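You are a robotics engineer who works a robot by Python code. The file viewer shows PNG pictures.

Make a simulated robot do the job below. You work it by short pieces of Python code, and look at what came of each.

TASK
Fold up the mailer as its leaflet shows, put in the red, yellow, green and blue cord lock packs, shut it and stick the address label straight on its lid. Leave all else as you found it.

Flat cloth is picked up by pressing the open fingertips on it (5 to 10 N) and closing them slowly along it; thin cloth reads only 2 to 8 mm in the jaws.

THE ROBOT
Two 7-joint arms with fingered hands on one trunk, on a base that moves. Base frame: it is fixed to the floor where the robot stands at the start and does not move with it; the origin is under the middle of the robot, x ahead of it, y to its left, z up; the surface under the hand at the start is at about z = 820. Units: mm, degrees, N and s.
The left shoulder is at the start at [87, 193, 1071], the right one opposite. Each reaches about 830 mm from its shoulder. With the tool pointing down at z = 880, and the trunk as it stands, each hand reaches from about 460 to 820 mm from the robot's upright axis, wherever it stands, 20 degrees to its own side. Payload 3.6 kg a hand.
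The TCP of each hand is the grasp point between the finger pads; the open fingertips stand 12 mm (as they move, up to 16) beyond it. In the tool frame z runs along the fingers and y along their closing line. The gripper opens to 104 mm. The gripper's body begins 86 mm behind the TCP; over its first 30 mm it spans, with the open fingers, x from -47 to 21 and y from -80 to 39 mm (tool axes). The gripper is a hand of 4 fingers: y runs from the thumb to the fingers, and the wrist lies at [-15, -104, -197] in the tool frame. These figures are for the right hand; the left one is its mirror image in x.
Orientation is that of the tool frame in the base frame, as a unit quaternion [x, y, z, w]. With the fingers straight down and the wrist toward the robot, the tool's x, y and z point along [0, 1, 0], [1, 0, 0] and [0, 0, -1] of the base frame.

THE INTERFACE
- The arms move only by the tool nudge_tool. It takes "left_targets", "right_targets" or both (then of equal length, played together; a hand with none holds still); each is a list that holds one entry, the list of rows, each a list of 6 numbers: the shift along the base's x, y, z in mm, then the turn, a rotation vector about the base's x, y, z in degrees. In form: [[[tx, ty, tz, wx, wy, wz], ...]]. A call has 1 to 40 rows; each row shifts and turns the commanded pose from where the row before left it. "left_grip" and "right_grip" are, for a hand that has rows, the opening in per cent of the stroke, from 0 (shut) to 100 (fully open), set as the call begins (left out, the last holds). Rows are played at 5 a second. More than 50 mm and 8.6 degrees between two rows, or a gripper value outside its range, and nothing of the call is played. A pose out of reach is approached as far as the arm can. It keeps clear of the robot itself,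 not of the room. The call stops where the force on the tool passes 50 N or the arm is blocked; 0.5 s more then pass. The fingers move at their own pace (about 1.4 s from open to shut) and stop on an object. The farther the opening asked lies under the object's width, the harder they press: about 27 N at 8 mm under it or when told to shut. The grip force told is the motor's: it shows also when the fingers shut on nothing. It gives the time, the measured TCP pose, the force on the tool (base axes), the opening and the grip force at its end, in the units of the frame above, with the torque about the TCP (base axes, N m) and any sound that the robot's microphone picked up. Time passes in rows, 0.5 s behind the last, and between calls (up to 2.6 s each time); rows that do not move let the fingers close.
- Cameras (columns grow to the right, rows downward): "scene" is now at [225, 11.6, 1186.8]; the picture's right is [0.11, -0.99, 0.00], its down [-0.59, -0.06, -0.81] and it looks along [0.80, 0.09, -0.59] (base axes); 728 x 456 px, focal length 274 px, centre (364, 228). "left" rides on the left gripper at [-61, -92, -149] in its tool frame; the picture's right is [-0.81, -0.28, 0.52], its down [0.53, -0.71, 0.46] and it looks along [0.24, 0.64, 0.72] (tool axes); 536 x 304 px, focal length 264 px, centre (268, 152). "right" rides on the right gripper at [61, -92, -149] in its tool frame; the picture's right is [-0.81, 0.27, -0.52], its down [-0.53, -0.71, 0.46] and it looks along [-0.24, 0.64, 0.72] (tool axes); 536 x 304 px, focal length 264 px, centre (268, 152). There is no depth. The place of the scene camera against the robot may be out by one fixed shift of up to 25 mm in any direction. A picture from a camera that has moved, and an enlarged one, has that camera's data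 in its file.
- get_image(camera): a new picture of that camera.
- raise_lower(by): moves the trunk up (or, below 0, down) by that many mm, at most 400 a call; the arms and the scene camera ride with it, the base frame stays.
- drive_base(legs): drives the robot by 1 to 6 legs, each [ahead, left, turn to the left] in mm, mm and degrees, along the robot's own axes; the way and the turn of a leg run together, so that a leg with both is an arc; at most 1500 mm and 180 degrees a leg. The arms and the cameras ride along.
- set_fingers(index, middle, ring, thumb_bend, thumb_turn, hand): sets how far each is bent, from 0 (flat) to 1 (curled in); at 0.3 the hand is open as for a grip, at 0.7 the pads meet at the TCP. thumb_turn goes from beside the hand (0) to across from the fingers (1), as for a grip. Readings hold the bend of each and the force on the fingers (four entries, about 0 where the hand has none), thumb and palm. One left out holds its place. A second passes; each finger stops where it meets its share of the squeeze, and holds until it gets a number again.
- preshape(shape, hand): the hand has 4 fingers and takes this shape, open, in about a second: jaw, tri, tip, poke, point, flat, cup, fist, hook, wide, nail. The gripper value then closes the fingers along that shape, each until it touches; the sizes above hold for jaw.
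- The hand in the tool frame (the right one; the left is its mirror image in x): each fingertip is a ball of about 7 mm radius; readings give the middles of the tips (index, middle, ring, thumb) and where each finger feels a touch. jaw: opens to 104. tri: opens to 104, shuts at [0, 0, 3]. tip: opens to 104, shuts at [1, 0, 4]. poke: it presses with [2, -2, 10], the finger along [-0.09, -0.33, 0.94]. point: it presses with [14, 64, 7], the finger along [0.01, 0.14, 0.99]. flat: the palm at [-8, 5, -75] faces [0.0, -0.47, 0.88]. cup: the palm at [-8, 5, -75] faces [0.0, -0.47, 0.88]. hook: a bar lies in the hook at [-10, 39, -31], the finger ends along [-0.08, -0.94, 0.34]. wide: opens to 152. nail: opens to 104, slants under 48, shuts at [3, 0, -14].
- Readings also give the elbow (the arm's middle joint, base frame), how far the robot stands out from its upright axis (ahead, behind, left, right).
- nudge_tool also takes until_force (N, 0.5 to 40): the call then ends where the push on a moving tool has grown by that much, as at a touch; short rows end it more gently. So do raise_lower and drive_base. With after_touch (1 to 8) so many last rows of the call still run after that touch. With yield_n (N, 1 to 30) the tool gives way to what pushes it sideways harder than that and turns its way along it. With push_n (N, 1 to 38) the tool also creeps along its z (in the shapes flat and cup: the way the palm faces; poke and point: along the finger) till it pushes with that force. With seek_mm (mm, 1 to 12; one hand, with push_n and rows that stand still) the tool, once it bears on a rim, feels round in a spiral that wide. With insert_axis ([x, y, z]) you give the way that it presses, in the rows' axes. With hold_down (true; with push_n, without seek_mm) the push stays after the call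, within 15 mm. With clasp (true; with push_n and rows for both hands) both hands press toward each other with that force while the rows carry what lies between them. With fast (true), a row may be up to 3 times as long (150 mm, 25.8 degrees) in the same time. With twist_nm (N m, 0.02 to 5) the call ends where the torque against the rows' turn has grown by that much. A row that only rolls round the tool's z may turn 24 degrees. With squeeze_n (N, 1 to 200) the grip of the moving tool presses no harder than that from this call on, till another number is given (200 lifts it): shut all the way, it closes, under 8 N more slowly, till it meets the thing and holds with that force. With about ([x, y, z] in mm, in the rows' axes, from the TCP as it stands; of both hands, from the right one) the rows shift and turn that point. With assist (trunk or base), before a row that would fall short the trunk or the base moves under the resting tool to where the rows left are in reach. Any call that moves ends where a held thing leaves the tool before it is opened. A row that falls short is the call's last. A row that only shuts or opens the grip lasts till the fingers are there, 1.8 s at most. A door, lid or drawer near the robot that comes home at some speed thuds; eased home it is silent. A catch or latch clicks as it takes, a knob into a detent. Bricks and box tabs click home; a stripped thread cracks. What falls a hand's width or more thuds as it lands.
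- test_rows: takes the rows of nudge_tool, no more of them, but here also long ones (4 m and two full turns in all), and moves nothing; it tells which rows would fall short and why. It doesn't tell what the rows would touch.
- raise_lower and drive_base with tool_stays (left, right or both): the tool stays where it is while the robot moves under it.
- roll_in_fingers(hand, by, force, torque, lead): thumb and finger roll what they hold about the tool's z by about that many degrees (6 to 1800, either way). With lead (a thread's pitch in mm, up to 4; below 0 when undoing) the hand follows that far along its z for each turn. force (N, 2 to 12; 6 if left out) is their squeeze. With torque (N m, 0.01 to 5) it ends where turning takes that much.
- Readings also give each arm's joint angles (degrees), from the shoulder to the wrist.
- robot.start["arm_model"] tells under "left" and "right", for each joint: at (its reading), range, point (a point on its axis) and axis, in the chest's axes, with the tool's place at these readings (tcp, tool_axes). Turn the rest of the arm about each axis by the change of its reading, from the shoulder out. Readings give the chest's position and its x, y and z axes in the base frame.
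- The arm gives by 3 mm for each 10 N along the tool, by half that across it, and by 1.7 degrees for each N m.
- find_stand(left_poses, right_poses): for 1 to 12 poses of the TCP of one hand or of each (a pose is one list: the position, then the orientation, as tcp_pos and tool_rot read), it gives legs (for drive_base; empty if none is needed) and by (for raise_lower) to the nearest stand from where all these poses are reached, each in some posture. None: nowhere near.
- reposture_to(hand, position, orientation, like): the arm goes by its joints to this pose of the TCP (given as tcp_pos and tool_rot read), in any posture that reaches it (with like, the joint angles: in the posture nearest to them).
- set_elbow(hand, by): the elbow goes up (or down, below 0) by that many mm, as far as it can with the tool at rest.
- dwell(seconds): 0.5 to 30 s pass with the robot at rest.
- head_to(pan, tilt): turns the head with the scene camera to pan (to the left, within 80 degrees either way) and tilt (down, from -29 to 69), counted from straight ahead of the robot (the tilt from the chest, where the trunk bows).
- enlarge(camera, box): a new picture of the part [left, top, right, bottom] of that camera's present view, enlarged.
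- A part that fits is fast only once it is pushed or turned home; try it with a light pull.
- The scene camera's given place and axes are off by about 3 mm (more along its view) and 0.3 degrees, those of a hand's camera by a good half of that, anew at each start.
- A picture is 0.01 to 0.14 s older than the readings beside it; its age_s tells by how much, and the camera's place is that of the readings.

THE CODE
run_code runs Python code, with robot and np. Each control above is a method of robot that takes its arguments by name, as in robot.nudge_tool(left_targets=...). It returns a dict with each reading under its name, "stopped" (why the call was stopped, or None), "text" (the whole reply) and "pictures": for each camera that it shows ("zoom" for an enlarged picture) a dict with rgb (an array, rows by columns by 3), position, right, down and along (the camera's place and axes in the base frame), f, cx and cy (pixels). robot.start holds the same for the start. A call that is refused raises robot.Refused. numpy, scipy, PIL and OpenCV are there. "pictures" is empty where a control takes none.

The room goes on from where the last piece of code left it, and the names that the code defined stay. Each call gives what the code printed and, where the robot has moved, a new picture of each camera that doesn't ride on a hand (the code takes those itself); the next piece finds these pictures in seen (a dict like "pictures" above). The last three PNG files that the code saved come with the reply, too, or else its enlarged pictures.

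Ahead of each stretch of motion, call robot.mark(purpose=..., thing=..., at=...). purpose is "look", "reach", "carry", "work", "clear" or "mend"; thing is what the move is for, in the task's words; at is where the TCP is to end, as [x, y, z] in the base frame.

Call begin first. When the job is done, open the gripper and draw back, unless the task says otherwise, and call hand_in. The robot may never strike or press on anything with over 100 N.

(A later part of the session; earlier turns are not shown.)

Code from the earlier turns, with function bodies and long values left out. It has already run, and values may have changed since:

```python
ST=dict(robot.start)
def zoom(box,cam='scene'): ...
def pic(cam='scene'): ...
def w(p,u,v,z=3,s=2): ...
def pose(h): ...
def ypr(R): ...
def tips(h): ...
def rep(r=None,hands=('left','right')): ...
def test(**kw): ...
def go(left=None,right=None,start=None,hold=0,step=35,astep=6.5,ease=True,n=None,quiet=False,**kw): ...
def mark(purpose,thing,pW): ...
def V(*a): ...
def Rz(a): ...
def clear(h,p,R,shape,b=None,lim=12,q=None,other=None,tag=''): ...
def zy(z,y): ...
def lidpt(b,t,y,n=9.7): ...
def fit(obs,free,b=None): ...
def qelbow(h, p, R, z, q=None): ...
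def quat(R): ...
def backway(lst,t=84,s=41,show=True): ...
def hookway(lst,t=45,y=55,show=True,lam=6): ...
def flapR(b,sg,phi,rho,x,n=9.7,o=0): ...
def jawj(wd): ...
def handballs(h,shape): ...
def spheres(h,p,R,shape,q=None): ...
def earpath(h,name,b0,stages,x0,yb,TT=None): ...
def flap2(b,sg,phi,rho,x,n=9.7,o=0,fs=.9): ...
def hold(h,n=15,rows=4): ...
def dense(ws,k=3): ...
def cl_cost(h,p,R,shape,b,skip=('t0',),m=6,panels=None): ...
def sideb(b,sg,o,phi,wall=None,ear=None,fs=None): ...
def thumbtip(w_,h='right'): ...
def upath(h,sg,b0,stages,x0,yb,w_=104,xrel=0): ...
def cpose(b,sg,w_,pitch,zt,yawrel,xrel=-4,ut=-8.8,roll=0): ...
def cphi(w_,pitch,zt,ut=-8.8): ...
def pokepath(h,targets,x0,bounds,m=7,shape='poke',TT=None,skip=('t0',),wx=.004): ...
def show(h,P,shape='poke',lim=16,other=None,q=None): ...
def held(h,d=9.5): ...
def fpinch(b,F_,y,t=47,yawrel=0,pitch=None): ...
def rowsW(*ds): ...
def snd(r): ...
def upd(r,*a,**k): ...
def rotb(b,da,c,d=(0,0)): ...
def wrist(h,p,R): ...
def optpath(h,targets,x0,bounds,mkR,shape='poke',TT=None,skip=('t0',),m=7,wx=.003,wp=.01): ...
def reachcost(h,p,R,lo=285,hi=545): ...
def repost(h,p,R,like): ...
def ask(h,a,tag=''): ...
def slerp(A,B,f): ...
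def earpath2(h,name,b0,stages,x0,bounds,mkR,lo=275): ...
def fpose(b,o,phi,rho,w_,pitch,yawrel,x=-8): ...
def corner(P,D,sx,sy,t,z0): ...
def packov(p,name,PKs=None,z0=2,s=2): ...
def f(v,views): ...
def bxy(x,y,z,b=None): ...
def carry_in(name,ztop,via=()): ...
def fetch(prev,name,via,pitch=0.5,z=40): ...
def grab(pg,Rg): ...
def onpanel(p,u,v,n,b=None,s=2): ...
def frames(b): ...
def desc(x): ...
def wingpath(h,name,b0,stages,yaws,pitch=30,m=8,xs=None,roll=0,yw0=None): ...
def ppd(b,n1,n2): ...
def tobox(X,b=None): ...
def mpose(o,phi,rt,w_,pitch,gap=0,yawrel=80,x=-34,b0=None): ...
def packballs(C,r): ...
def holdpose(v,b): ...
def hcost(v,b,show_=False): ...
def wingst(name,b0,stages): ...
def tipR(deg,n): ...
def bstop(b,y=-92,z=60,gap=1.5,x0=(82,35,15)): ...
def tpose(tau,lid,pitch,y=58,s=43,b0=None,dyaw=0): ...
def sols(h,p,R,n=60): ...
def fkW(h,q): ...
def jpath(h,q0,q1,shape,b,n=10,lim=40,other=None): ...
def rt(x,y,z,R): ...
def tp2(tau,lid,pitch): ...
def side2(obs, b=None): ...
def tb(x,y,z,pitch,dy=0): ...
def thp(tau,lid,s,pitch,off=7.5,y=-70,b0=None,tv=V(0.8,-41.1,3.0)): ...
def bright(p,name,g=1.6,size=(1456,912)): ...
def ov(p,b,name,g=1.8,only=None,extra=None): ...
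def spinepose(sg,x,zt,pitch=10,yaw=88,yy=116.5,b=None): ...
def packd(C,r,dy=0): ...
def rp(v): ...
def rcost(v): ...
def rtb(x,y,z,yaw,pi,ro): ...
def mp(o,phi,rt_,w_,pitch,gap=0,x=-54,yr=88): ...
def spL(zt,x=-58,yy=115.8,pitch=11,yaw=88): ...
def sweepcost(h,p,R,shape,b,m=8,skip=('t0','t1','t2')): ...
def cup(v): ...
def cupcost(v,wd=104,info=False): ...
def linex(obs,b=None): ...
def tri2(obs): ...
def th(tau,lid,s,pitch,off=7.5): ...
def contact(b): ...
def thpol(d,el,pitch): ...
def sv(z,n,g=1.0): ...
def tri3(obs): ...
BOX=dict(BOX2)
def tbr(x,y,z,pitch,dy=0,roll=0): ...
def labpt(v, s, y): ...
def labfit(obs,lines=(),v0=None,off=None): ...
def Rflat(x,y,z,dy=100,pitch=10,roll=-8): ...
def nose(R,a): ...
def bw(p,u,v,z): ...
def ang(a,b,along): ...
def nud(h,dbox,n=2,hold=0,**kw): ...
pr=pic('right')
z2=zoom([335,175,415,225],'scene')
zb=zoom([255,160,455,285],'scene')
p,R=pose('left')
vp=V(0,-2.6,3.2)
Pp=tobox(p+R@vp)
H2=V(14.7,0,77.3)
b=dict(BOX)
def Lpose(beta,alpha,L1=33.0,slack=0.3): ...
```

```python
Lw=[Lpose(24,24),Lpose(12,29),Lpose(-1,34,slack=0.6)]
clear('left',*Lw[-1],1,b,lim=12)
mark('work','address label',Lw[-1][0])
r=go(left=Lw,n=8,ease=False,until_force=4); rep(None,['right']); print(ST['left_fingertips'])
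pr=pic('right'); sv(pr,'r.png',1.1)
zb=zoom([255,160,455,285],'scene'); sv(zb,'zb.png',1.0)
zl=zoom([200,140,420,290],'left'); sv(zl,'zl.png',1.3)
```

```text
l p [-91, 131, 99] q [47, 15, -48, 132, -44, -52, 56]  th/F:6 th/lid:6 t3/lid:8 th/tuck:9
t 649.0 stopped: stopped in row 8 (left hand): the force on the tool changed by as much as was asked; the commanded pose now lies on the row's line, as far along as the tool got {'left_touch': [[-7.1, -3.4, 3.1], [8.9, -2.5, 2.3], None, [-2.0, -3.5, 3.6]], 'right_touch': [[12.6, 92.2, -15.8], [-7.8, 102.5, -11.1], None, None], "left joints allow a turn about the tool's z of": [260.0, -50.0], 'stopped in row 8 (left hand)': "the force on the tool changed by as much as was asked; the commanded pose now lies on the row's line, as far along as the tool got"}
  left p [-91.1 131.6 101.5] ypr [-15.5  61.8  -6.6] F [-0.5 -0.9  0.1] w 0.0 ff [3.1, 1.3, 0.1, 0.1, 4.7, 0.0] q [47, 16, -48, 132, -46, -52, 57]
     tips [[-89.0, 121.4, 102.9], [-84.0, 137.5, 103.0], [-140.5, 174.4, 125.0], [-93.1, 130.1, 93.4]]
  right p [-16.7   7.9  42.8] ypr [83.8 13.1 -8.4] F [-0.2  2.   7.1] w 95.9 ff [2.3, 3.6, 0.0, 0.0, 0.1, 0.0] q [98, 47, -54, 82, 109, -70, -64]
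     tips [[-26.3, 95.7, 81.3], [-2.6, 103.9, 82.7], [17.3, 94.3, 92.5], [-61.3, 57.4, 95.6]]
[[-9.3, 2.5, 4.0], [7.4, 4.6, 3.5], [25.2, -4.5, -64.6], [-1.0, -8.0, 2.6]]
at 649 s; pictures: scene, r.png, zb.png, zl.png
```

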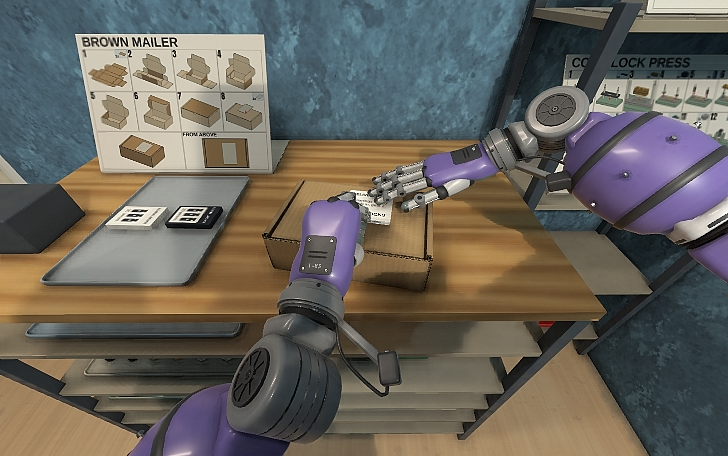

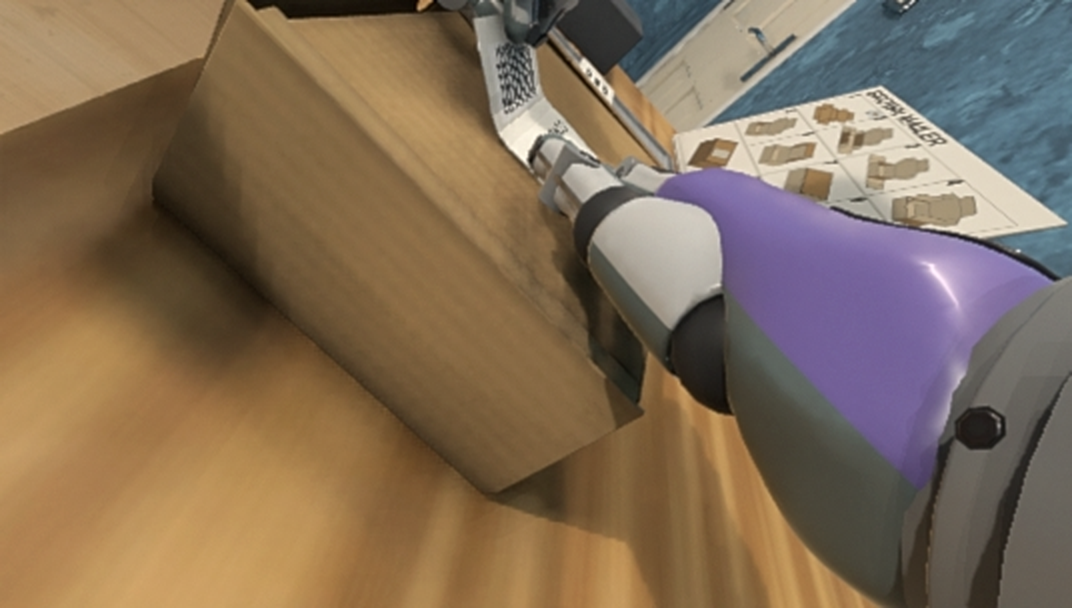

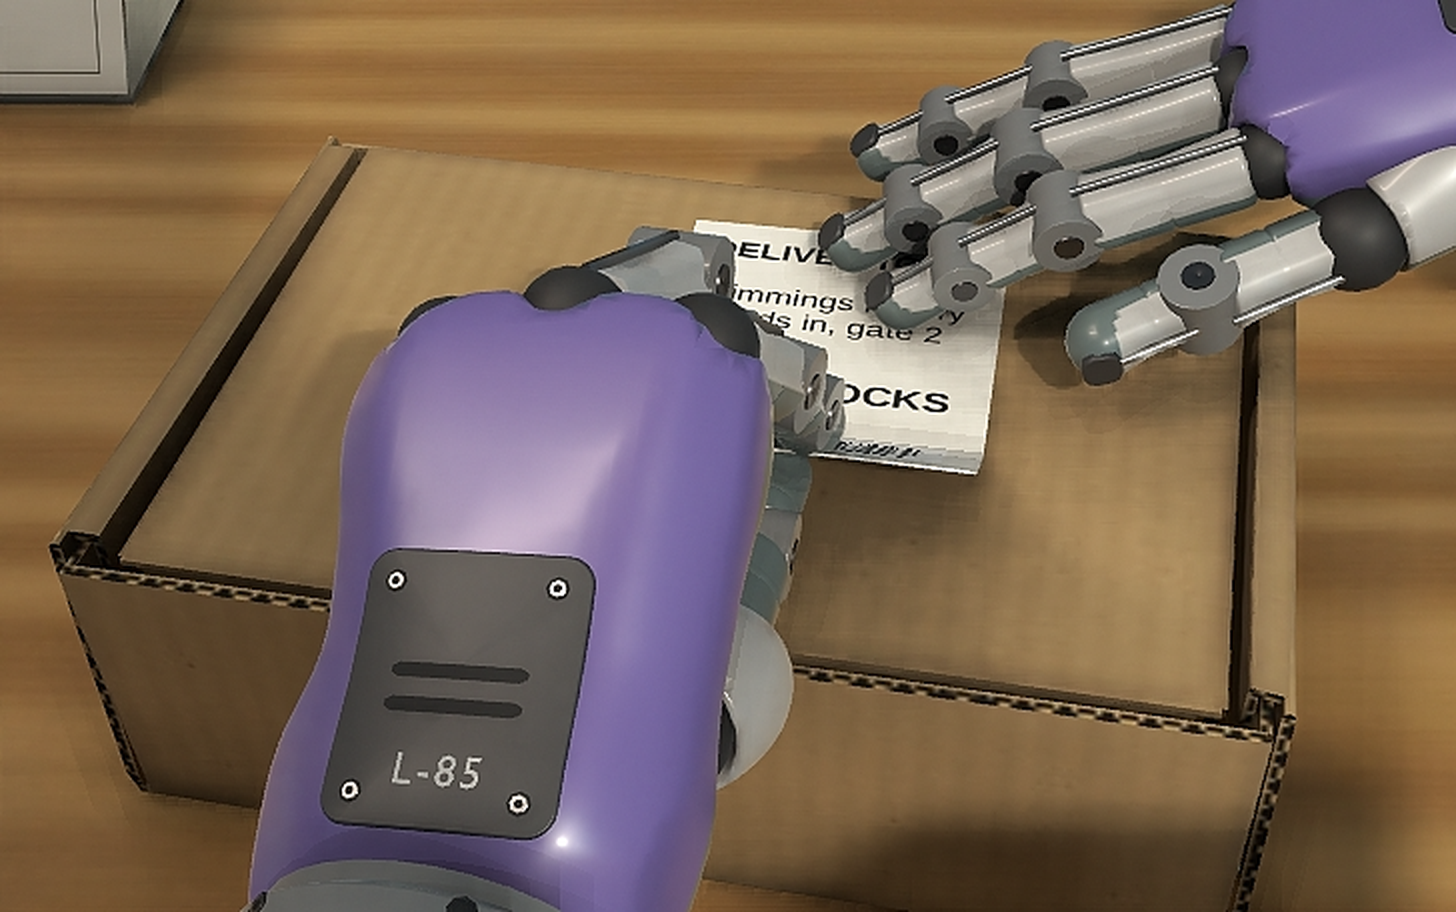

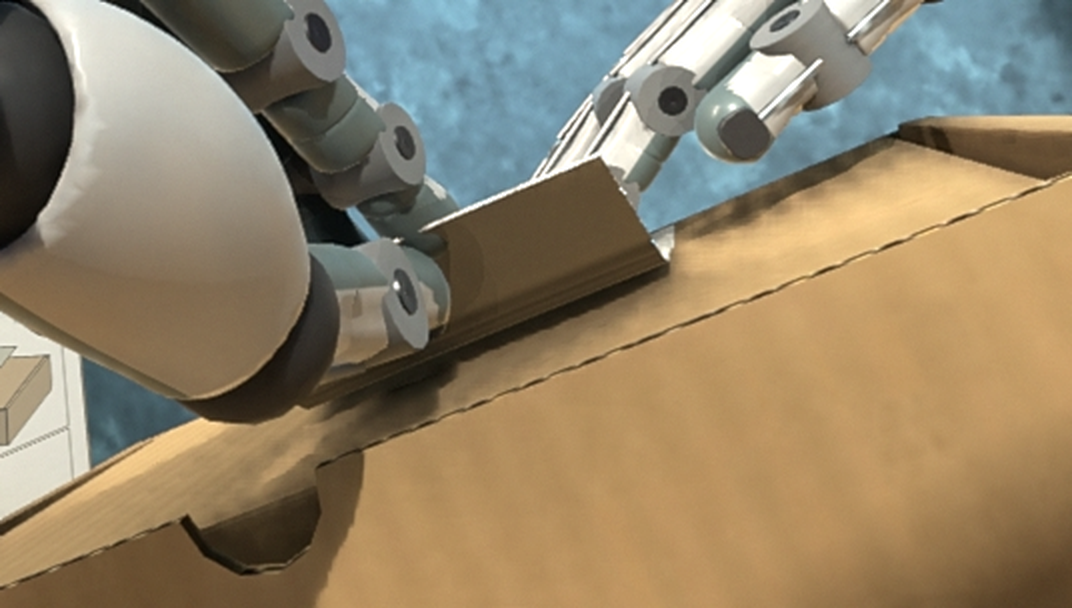

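```python
pR,RR=pose('right'); pl_,Rl=pose('left')
ex=Rz(BOX['yaw'])@V(1,0,0); ey=Rz(BOX['yaw'])@V(0,1,0)
mark('work','address label',pR-ex*35+ey*6)
r=go(left=[(pl_+V(0,0,-1.5),Rl)],right=[(pR-ex*35+ey*6+V(0,0,-0.5),RR)],start={'right':(pR,RR)},n=7,hold=1)
print([np.round(tobox(t),1).tolist() for t in tips('right')])
pr=pic('right'); sv(pr,'r.png',1.1)
zb=zoom([255,160,455,285],'scene'); sv(zb,'zb.png',1.0)
zl=zoom([200,140,420,290],'left'); sv(zl,'zl.png',1.3)
```

```text
t 651.1 stopped: None {'left_touch': [[-8.4, -3.4, 3.0], [8.7, -2.1, 3.0], None, [-0.2, -3.4, 2.9]], 'right_touch': [None, [-10.2, 104.5, -14.4], None, None], "left joints allow a turn about the tool's z of": [260.0, -50.0], "right joints allow a turn about the tool's z of": [200.0, -130.0]}
  left p [-91.7 129.7  98.2] ypr [-15.8  62.4  -6.6] F [-2.5  1.6  0.5] w 0.0 ff [3.5, 1.4, 0.0, 0.0, 5.0, 0.1] q [47, 16, -48, 131, -47, -51, 58]
     tips [[-89.7, 119.6, 99.6], [-84.6, 135.7, 99.8], [-141.2, 172.9, 121.1], [-93.6, 128.3, 90.1]]
  right p [-48.9  21.   38.5] ypr [83.8 12.1 -8.3] F [-0.3 -0.9  0.7] w 95.9 ff [0.0, 1.5, 0.0, 0.0, 0.0, 0.0] q [95, 51, -54, 93, 107, -66, -58]
     tips [[-60.6, 113.7, 83.7], [-34.0, 119.3, 81.3], [-14.5, 108.1, 86.6], [-93.1, 71.5, 90.7]]
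[[-17.4, -22.2, 83.7], [6.7, -9.7, 81.3], [28.5, -15.2, 86.6], [-37.4, -71.6, 90.7]]
at 651 s; pictures: scene, r.png, zb.png, zl.png
```

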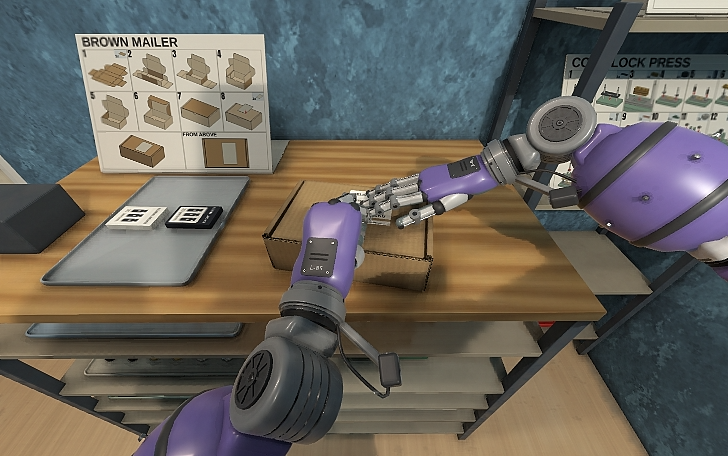

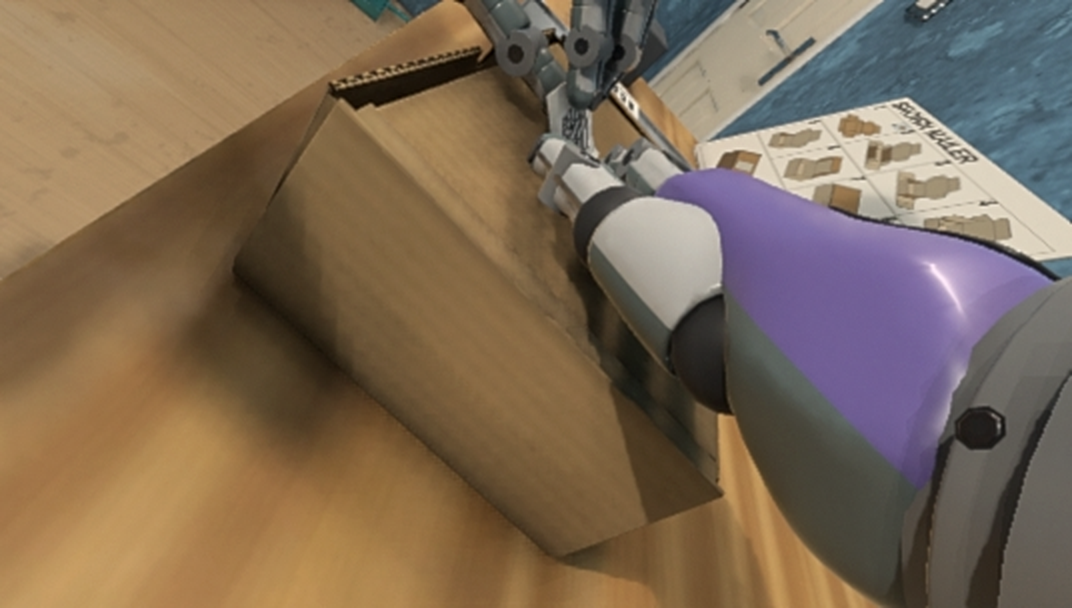

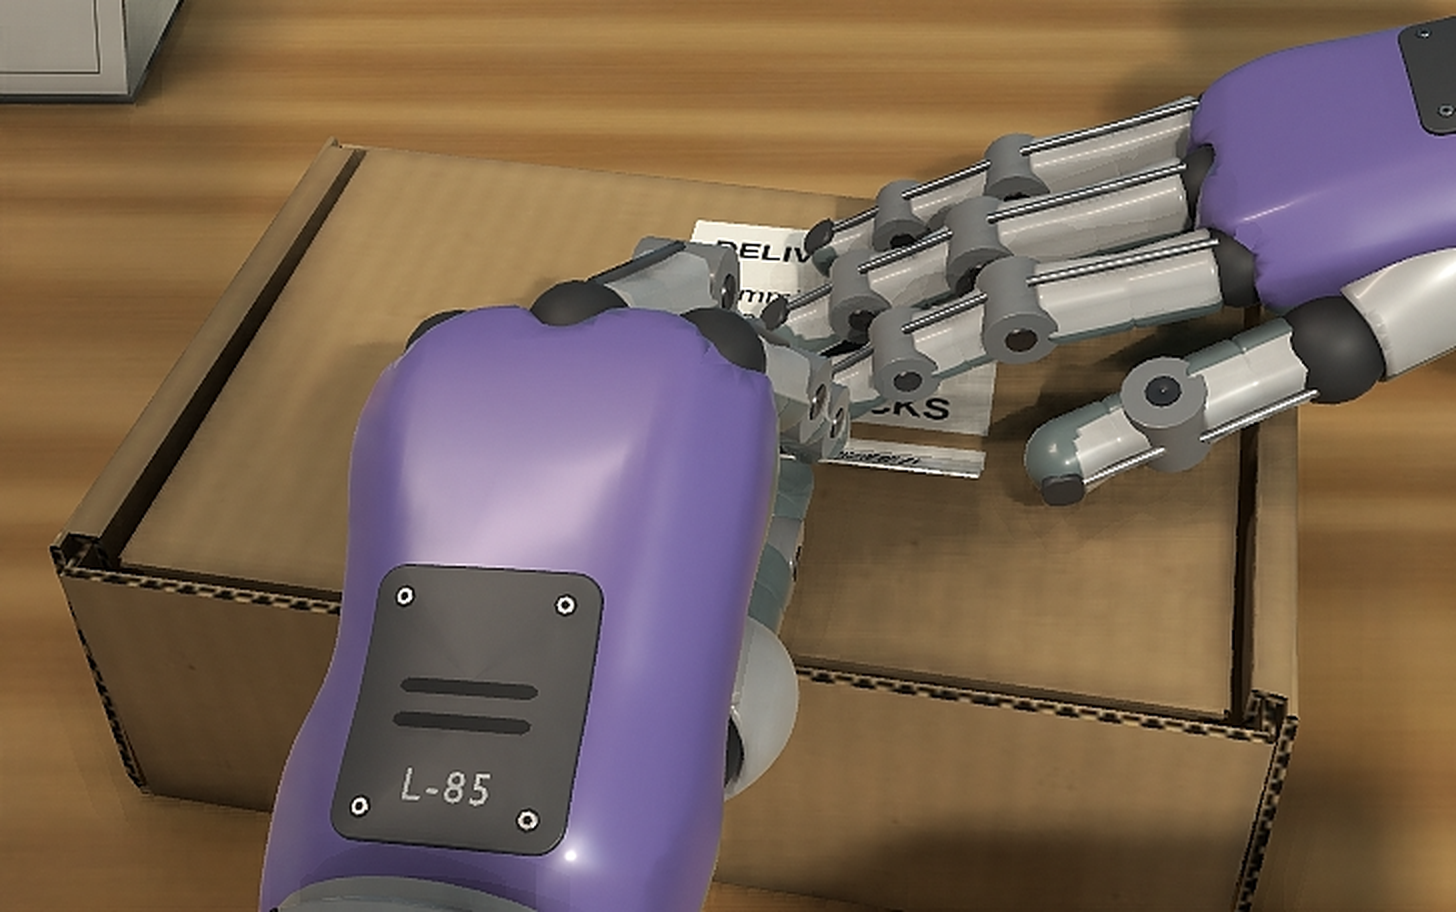

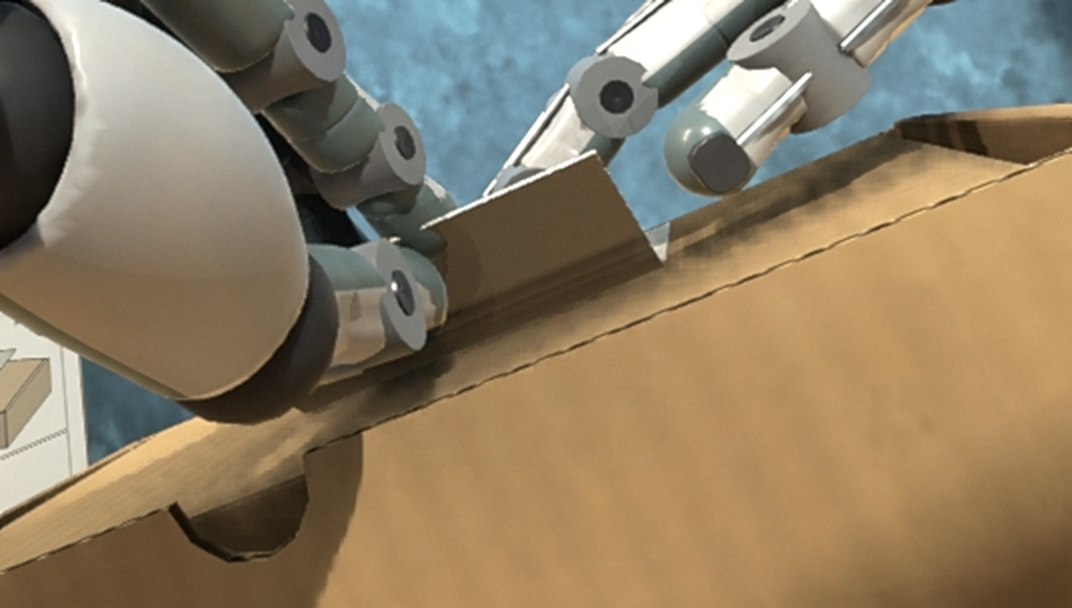

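```python
vm=V(-11.5,107,-21.5)
Rp=Rflat(7,-11,73,dy=100,pitch=5,roll=-9)
mark('work','address label',Rp[0])
r=go(right=[Rp],n=4,hold=3); rep(None,['left']); print(ST['right_bend'],[np.round(tobox(t),1).tolist() for t in tips('right')])
zb=zoom([255,160,455,285],'scene'); sv(zb,'zb.png',1.0)
zl=zoom([200,140,420,290],'left'); sv(zl,'zl.png',1.3)
```

```text
t 653.0 stopped: None {'left_mean force': [-0.56, 1.6, 0.56], 'left_touch': [[-8.2, -3.2, 2.6], [9.1, -1.9, 2.8], None, [-1.3, -3.3, 2.5]], 'right_mean force': [0.51, -0.47, 7.78], 'right_touch': [[11.8, 96.0, -21.0], [-10.9, 107.0, -15.9], None, None], "right joints allow a turn about the tool's z of": [190.0, -140.0]}
  right p [-48.3  18.6  47.4] ypr [84.4  6.4 -9.3] F [0.9 1.2 8.5] w 95.9 ff [3.5, 5.1, 0.0, 0.1, 0.0, 0.0] q [99, 50, -56, 95, 102, -69, -53]
     tips [[-55.4, 113.5, 82.0], [-33.1, 121.7, 82.4], [-13.8, 109.9, 86.8], [-92.6, 74.2, 94.0]]
  left p [-91.8 129.7  98. ] ypr [-15.8  62.4  -6.6] F [0.  1.7 0. ] w 0.0 ff [3.4, 1.4, 0.1, 0.0, 5.0, 0.0] q [47, 16, -48, 131, -47, -51, 58]
     tips [[-89.8, 119.6, 99.4], [-84.7, 135.7, 99.6], [-141.3, 172.8, 120.9], [-93.7, 128.2, 89.9]]
[0.0, 0.0, 0.0, 0.7, 0.0] [[-12.3, -21.0, 82.0], [6.9, -7.2, 82.4], [28.6, -13.3, 86.8], [-37.7, -68.9, 94.0]]
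at 653 s; pictures: scene, zb.png, zl.png
```

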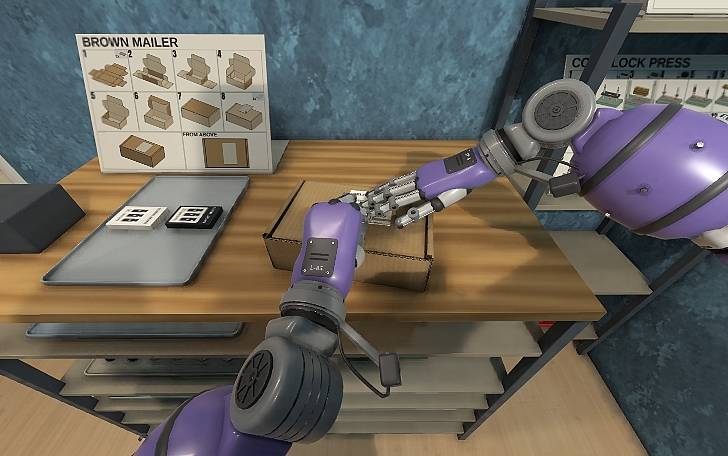

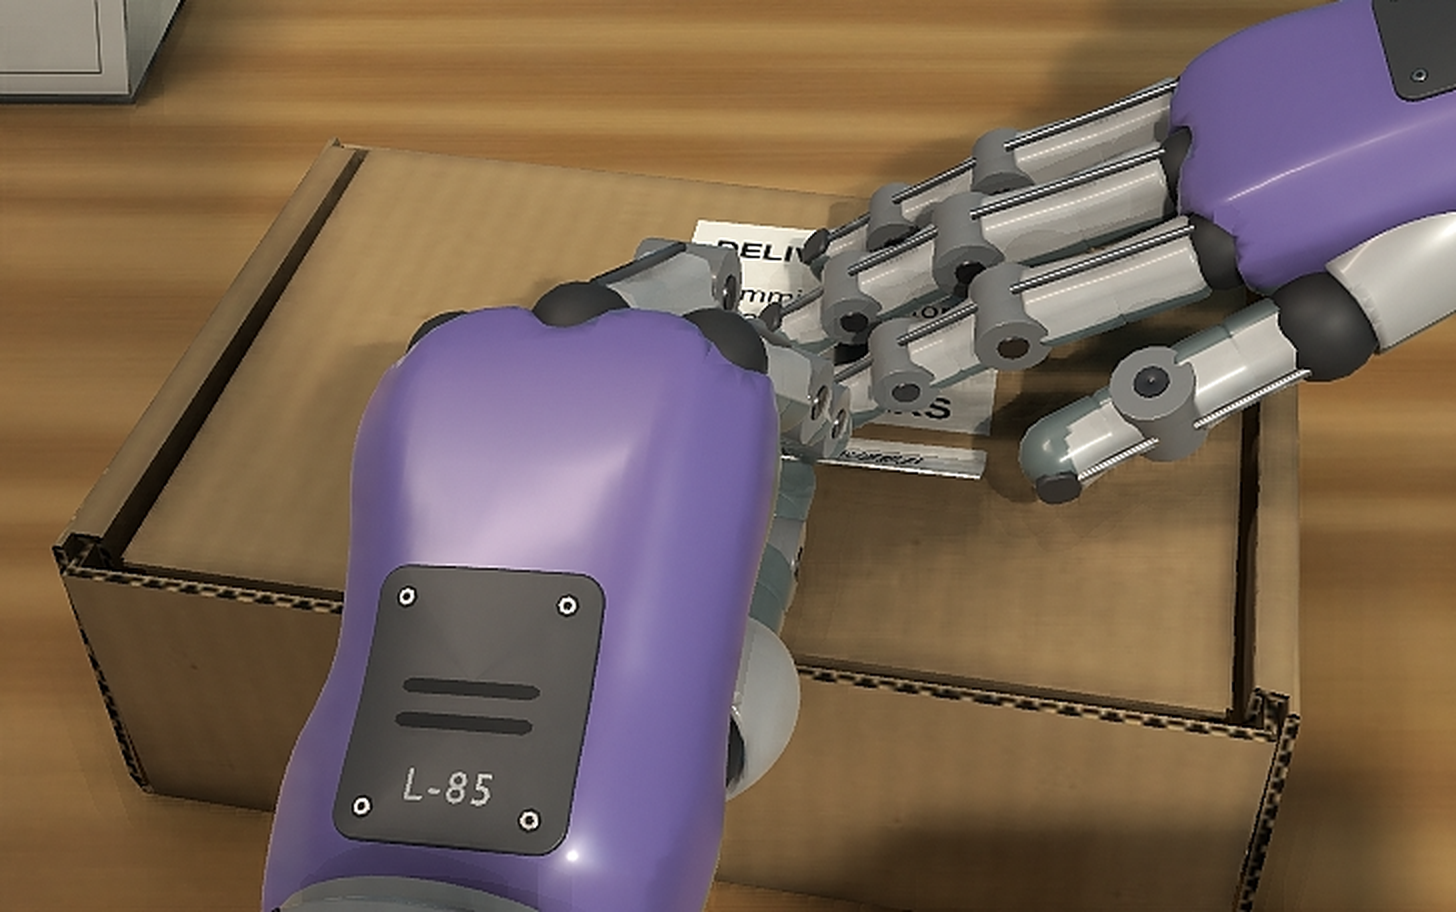

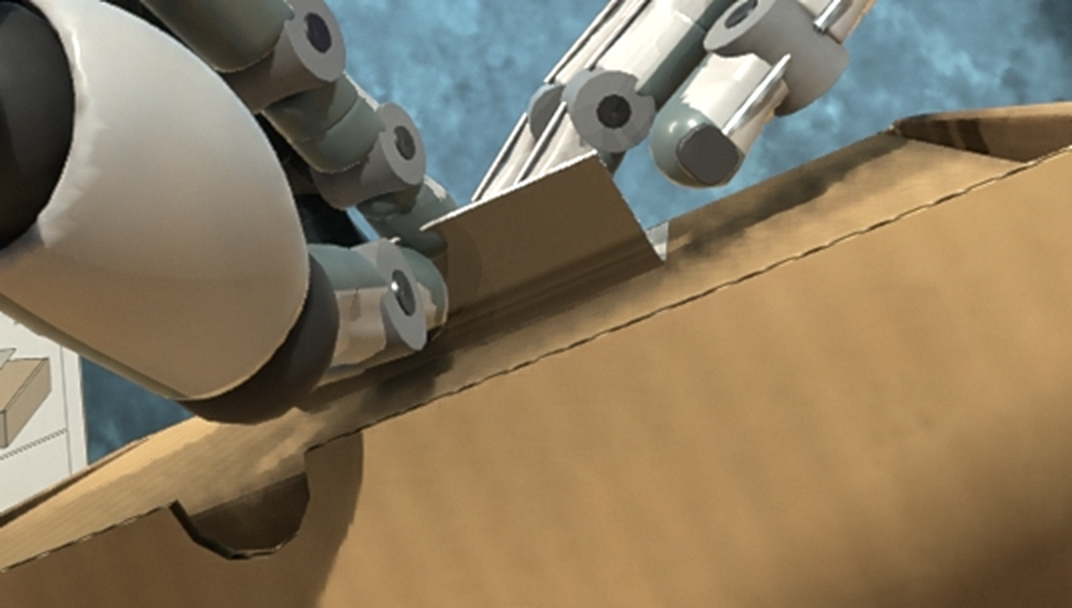

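```python
mark('work','address label',pose('right')[0]+V(0,0,-2))
r=nud('right',(0,0,-5),2,1)
mark('clear','address label',pose('left')[0])
r=upd(robot.set_fingers(index=0.45,middle=0.45,hand='left')); rep(r); print(ST['left_bend'],ST['left_fingertips'],ST['left_finger_force'])
zb=zoom([255,160,455,285],'scene'); sv(zb,'zb.png',1.0)
zl=zoom([200,140,420,290],'left'); sv(zl,'zl.png',1.3)
```

```text
t 654.1 stopped: None {'left_touch': [[-8.2, -2.9, 2.9], [8.9, -2.3, 3.9], None, [-0.9, -2.6, 3.1]], 'right_touch': [[12.4, 96.3, -20.6], [-10.3, 107.1, -17.4], None, None], "right joints allow a turn about the tool's z of": [190.0, -140.0]}
  right p [-49.8  19.2  44.7] ypr [84.1  7.1 -9.3] F [ 2.1 -0.3 12.4] w 95.9 ff [4.5, 8.2, 0.1, 0.0, 0.1, 0.1] q [98, 51, -56, 95, 102, -68, -53]
     tips [[-57.6, 113.8, 80.0], [-33.7, 123.0, 80.6], [-15.1, 110.0, 85.3], [-94.0, 74.4, 91.9]]
   box tips [[-14.5, -21.3, 80.0], [6.0, -6.1, 80.6], [27.4, -13.6, 85.3], [-39.1, -69.1, 91.9]]
t 655.4 stopped: None {'left_mean force': [-0.18, 0.43, 0.31], 'left_touch': [None, None, None, [-0.7, -3.3, 2.8]], 'right_mean force': [1.52, 1.11, 13.78], 'right_touch': [[12.6, 96.2, -20.8], [-9.4, 106.0, -14.8], None, None]}
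  left p [-91.7 129.5  98. ] ypr [-15.8  62.4  -6.6] F [-0.9  0.7  0. ] w 5.4 ff [0.0, 0.0, 0.0, 0.0, 1.0, 0.0] q [47, 16, -48, 131, -47, -51, 58]
     tips [[-86.6, 118.9, 104.0], [-81.7, 134.9, 105.2], [-141.1, 172.6, 120.9], [-93.6, 128.0, 89.9]]
  right p [-50.2  19.5  46.3] ypr [84.1  7.5 -9.2] F [ 1.3  1.6 13.8] w 0.0 ff [6.3, 8.1, 0.1, 0.0, 0.0, 0.1] q [98, 50, -56, 95, 102, -68, -53]
     tips [[-58.2, 113.2, 80.1], [-34.3, 121.1, 81.1], [-15.5, 110.0, 87.5], [-94.4, 74.3, 93.8]]
[0.67, 0.68, 1.0, 0.67, 1.0] [[-9.4, 8.0, 4.6], [7.1, 10.9, 3.4], [25.2, -4.5, -64.6], [-1.0, -8.0, 2.6]] 0.2
at 655 s; pictures: scene, zb.png, zl.png
```

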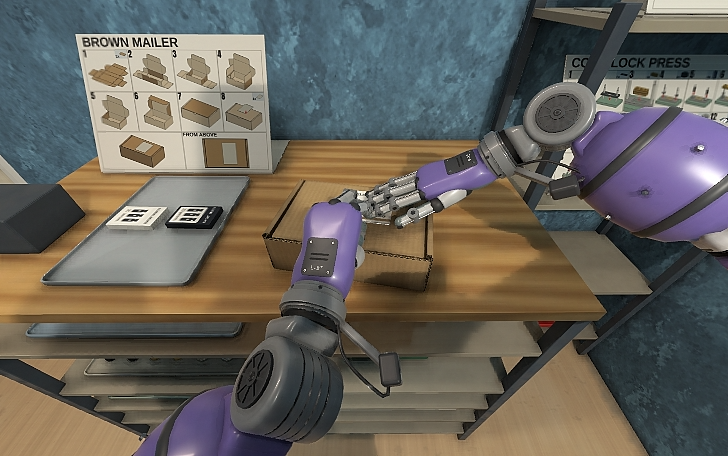

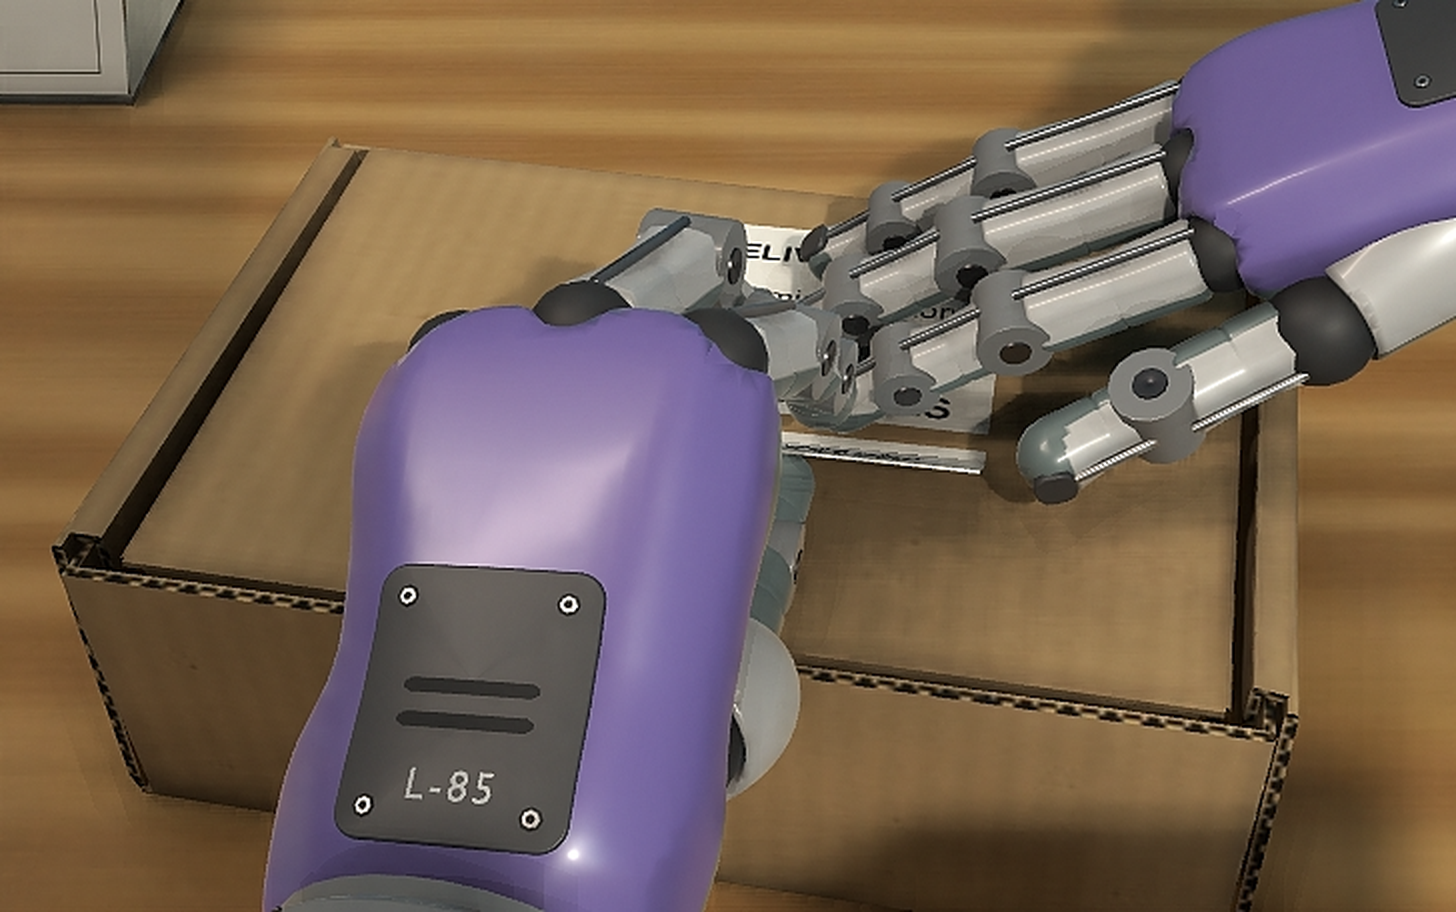

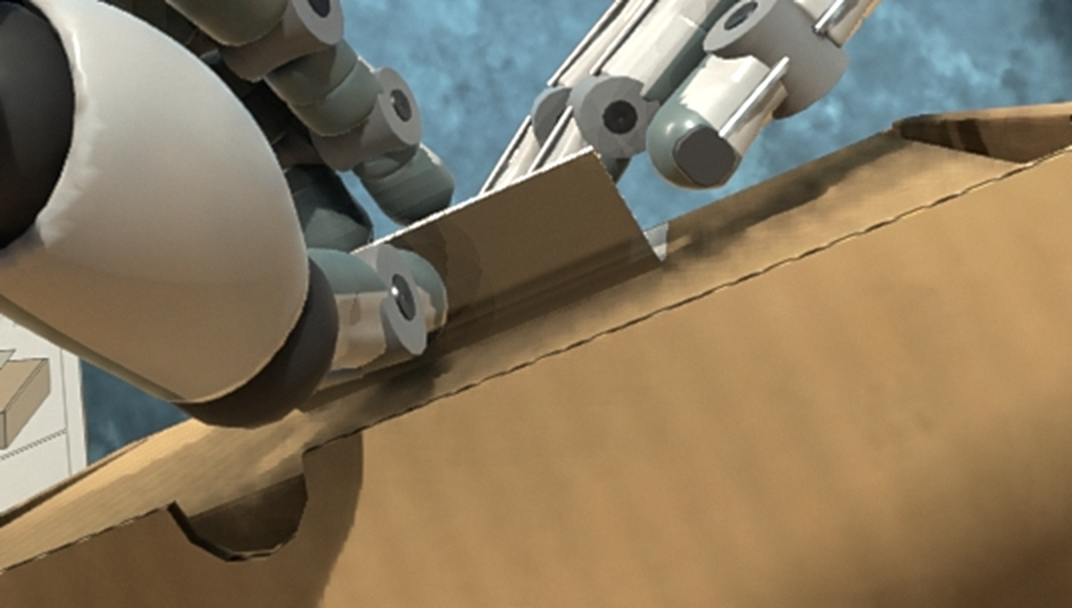

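```python
mark('clear','address label',pose('left')[0]-ex*20)
r=nud('left',(-7,0,0.5),7,2,until_force=6); rep(None,['right']); print(ST['left_bend'],ST['left_fingertips'])
zb=zoom([255,160,455,285],'scene'); sv(zb,'zb.png',1.0)
zl=zoom([200,140,420,290],'left'); sv(zl,'zl.png',1.3)
```

```text
t 657.7 stopped: None {'left_mean force': [1.78, -0.88, -1.16], 'right_mean force': [1.35, 1.91, 14.23], 'right_touch': [[12.1, 94.4, -19.4], [-10.3, 105.6, -15.9], None, None], "left joints allow a turn about the tool's z of": [260.0, -50.0]}
  left p [-98.7 132.1  99.9] ypr [-15.8  62.4  -6.6] F [-0.5  0.4  0.8] w 24.0 ff [0.0, 0.0, 0.0, 0.0, 0.0, 0.0] q [46, 16, -49, 132, -48, -51, 58]
     tips [[-82.8, 115.6, 122.1], [-80.8, 134.7, 118.6], [-148.1, 175.2, 122.8], [-101.1, 131.1, 90.0]]
   box tips [[-39.3, -26.3, 122.1], [-42.6, -7.4, 118.6], [-118.3, 13.5, 122.8], [-61.1, -16.4, 90.0]]
  right p [-49.8  19.6  46.2] ypr [84.2  7.6 -9.3] F [ 0.7  1.4 14.8] w 96.0 ff [5.3, 8.9, 0.1, 0.0, 0.1, 0.1] q [98, 50, -56, 95, 102, -68, -54]
     tips [[-58.4, 113.1, 81.8], [-34.2, 121.1, 81.3], [-15.4, 110.1, 87.6], [-94.2, 74.2, 93.7]]
[0.52, 0.56, 1.0, 0.68, 1.0] [[-14.0, 27.5, 7.9], [5.2, 24.8, 5.6], [25.2, -4.5, -64.6], [-0.5, -9.8, 2.8]]
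at 658 s; pictures: scene, zb.png, zl.png
```

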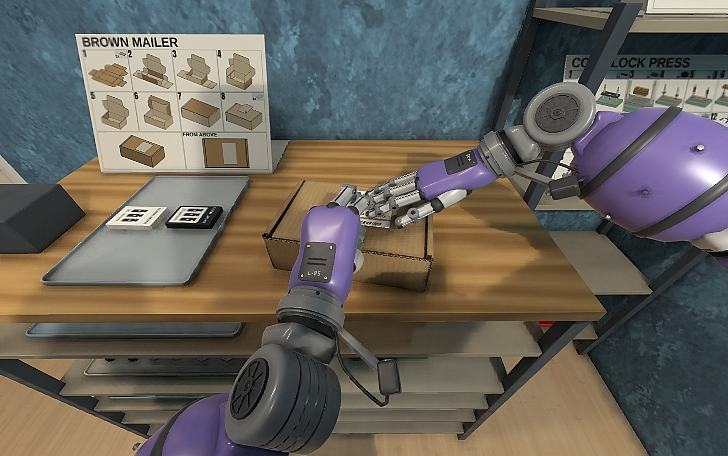

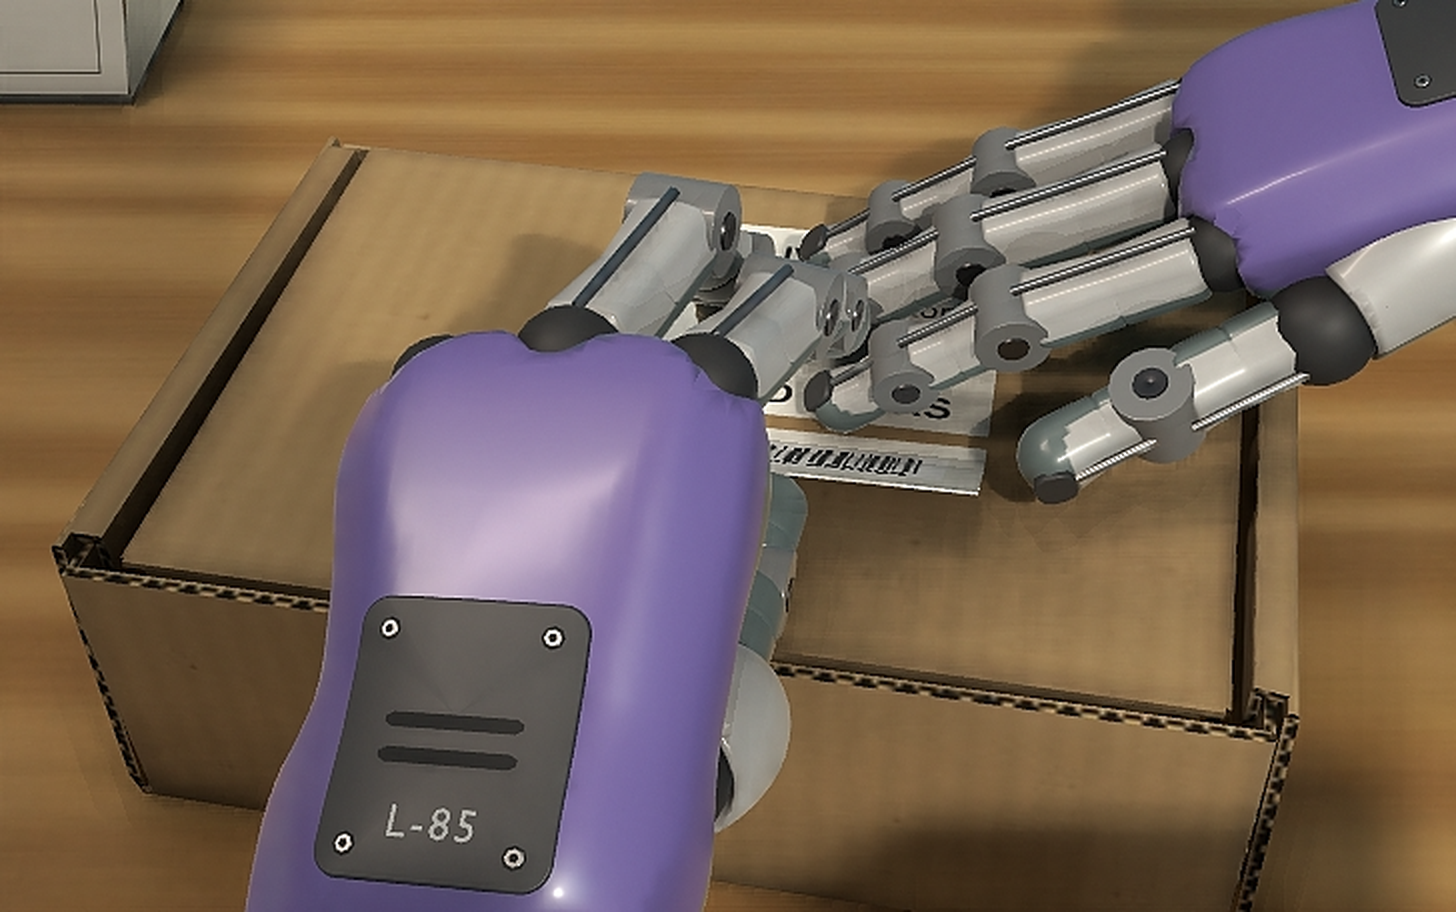

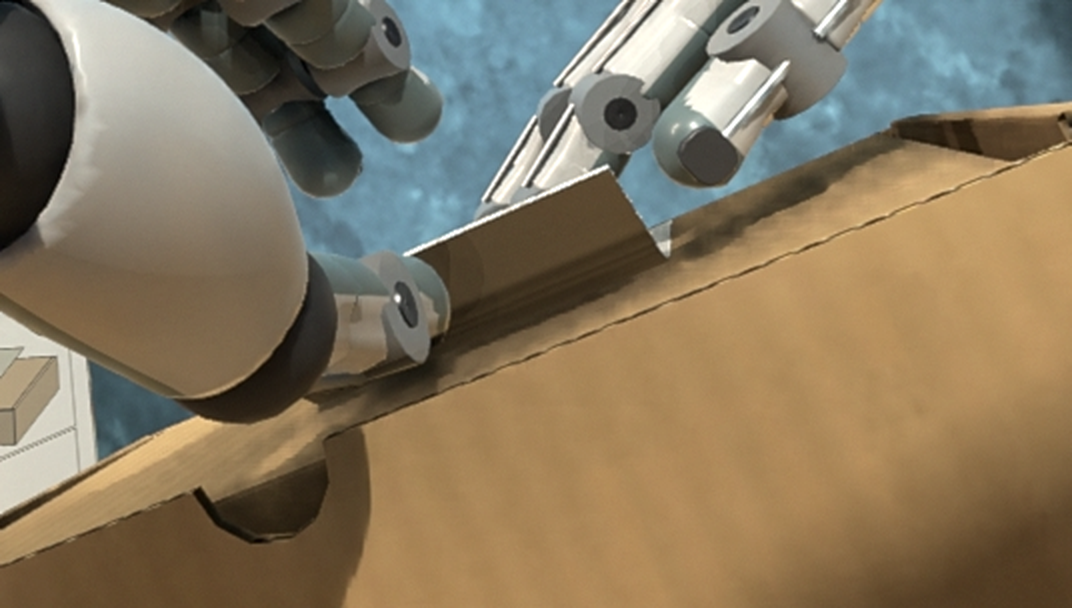

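```python
mark('clear','address label',pose('left')[0]-ex*18)
r=nud('left',(-18,0,1),8,0,until_force=6); rep(None,['right'])
zb=zoom([255,160,455,285],'scene'); sv(zb,'zb.png',1.0)
zl=zoom([200,140,420,290],'left'); sv(zl,'zl.png',1.3)
```

```text
t 659.8 stopped: None {'right_touch': [[11.9, 95.3, -20.4], [-9.1, 105.1, -15.1], None, None], "left joints allow a turn about the tool's z of": [260.0, -50.0]}
  left p [-115.1  137.6   99.9] ypr [-15.8  62.4  -6.6] F [ 0.3 -0.1 -0.8] w 33.9 ff [0.0, 0.1, 0.1, 0.1, 0.0, 0.0] q [43, 17, -49, 136, -49, -52, 57]
     tips [[-95.1, 127.6, 132.7], [-90.9, 146.2, 129.9], [-164.6, 180.7, 122.8], [-117.7, 135.7, 90.6]]
   box tips [[-54.4, -18.1, 132.7], [-55.3, 0.9, 129.9], [-135.6, 14.4, 122.8], [-78.3, -16.3, 90.6]]
  right p [-49.8  19.8  46.5] ypr [84.2  7.6 -9.3] F [ 2.1  3.  14.2] w 0.1 ff [5.8, 8.8, 0.0, 0.1, 0.0, 0.1] q [98, 50, -56, 95, 103, -68, -54]
     tips [[-57.7, 113.2, 80.1], [-34.2, 121.3, 81.6], [-15.4, 110.3, 87.9], [-94.2, 74.4, 94.0]]
at 660 s; pictures: scene, zb.png, zl.png
```

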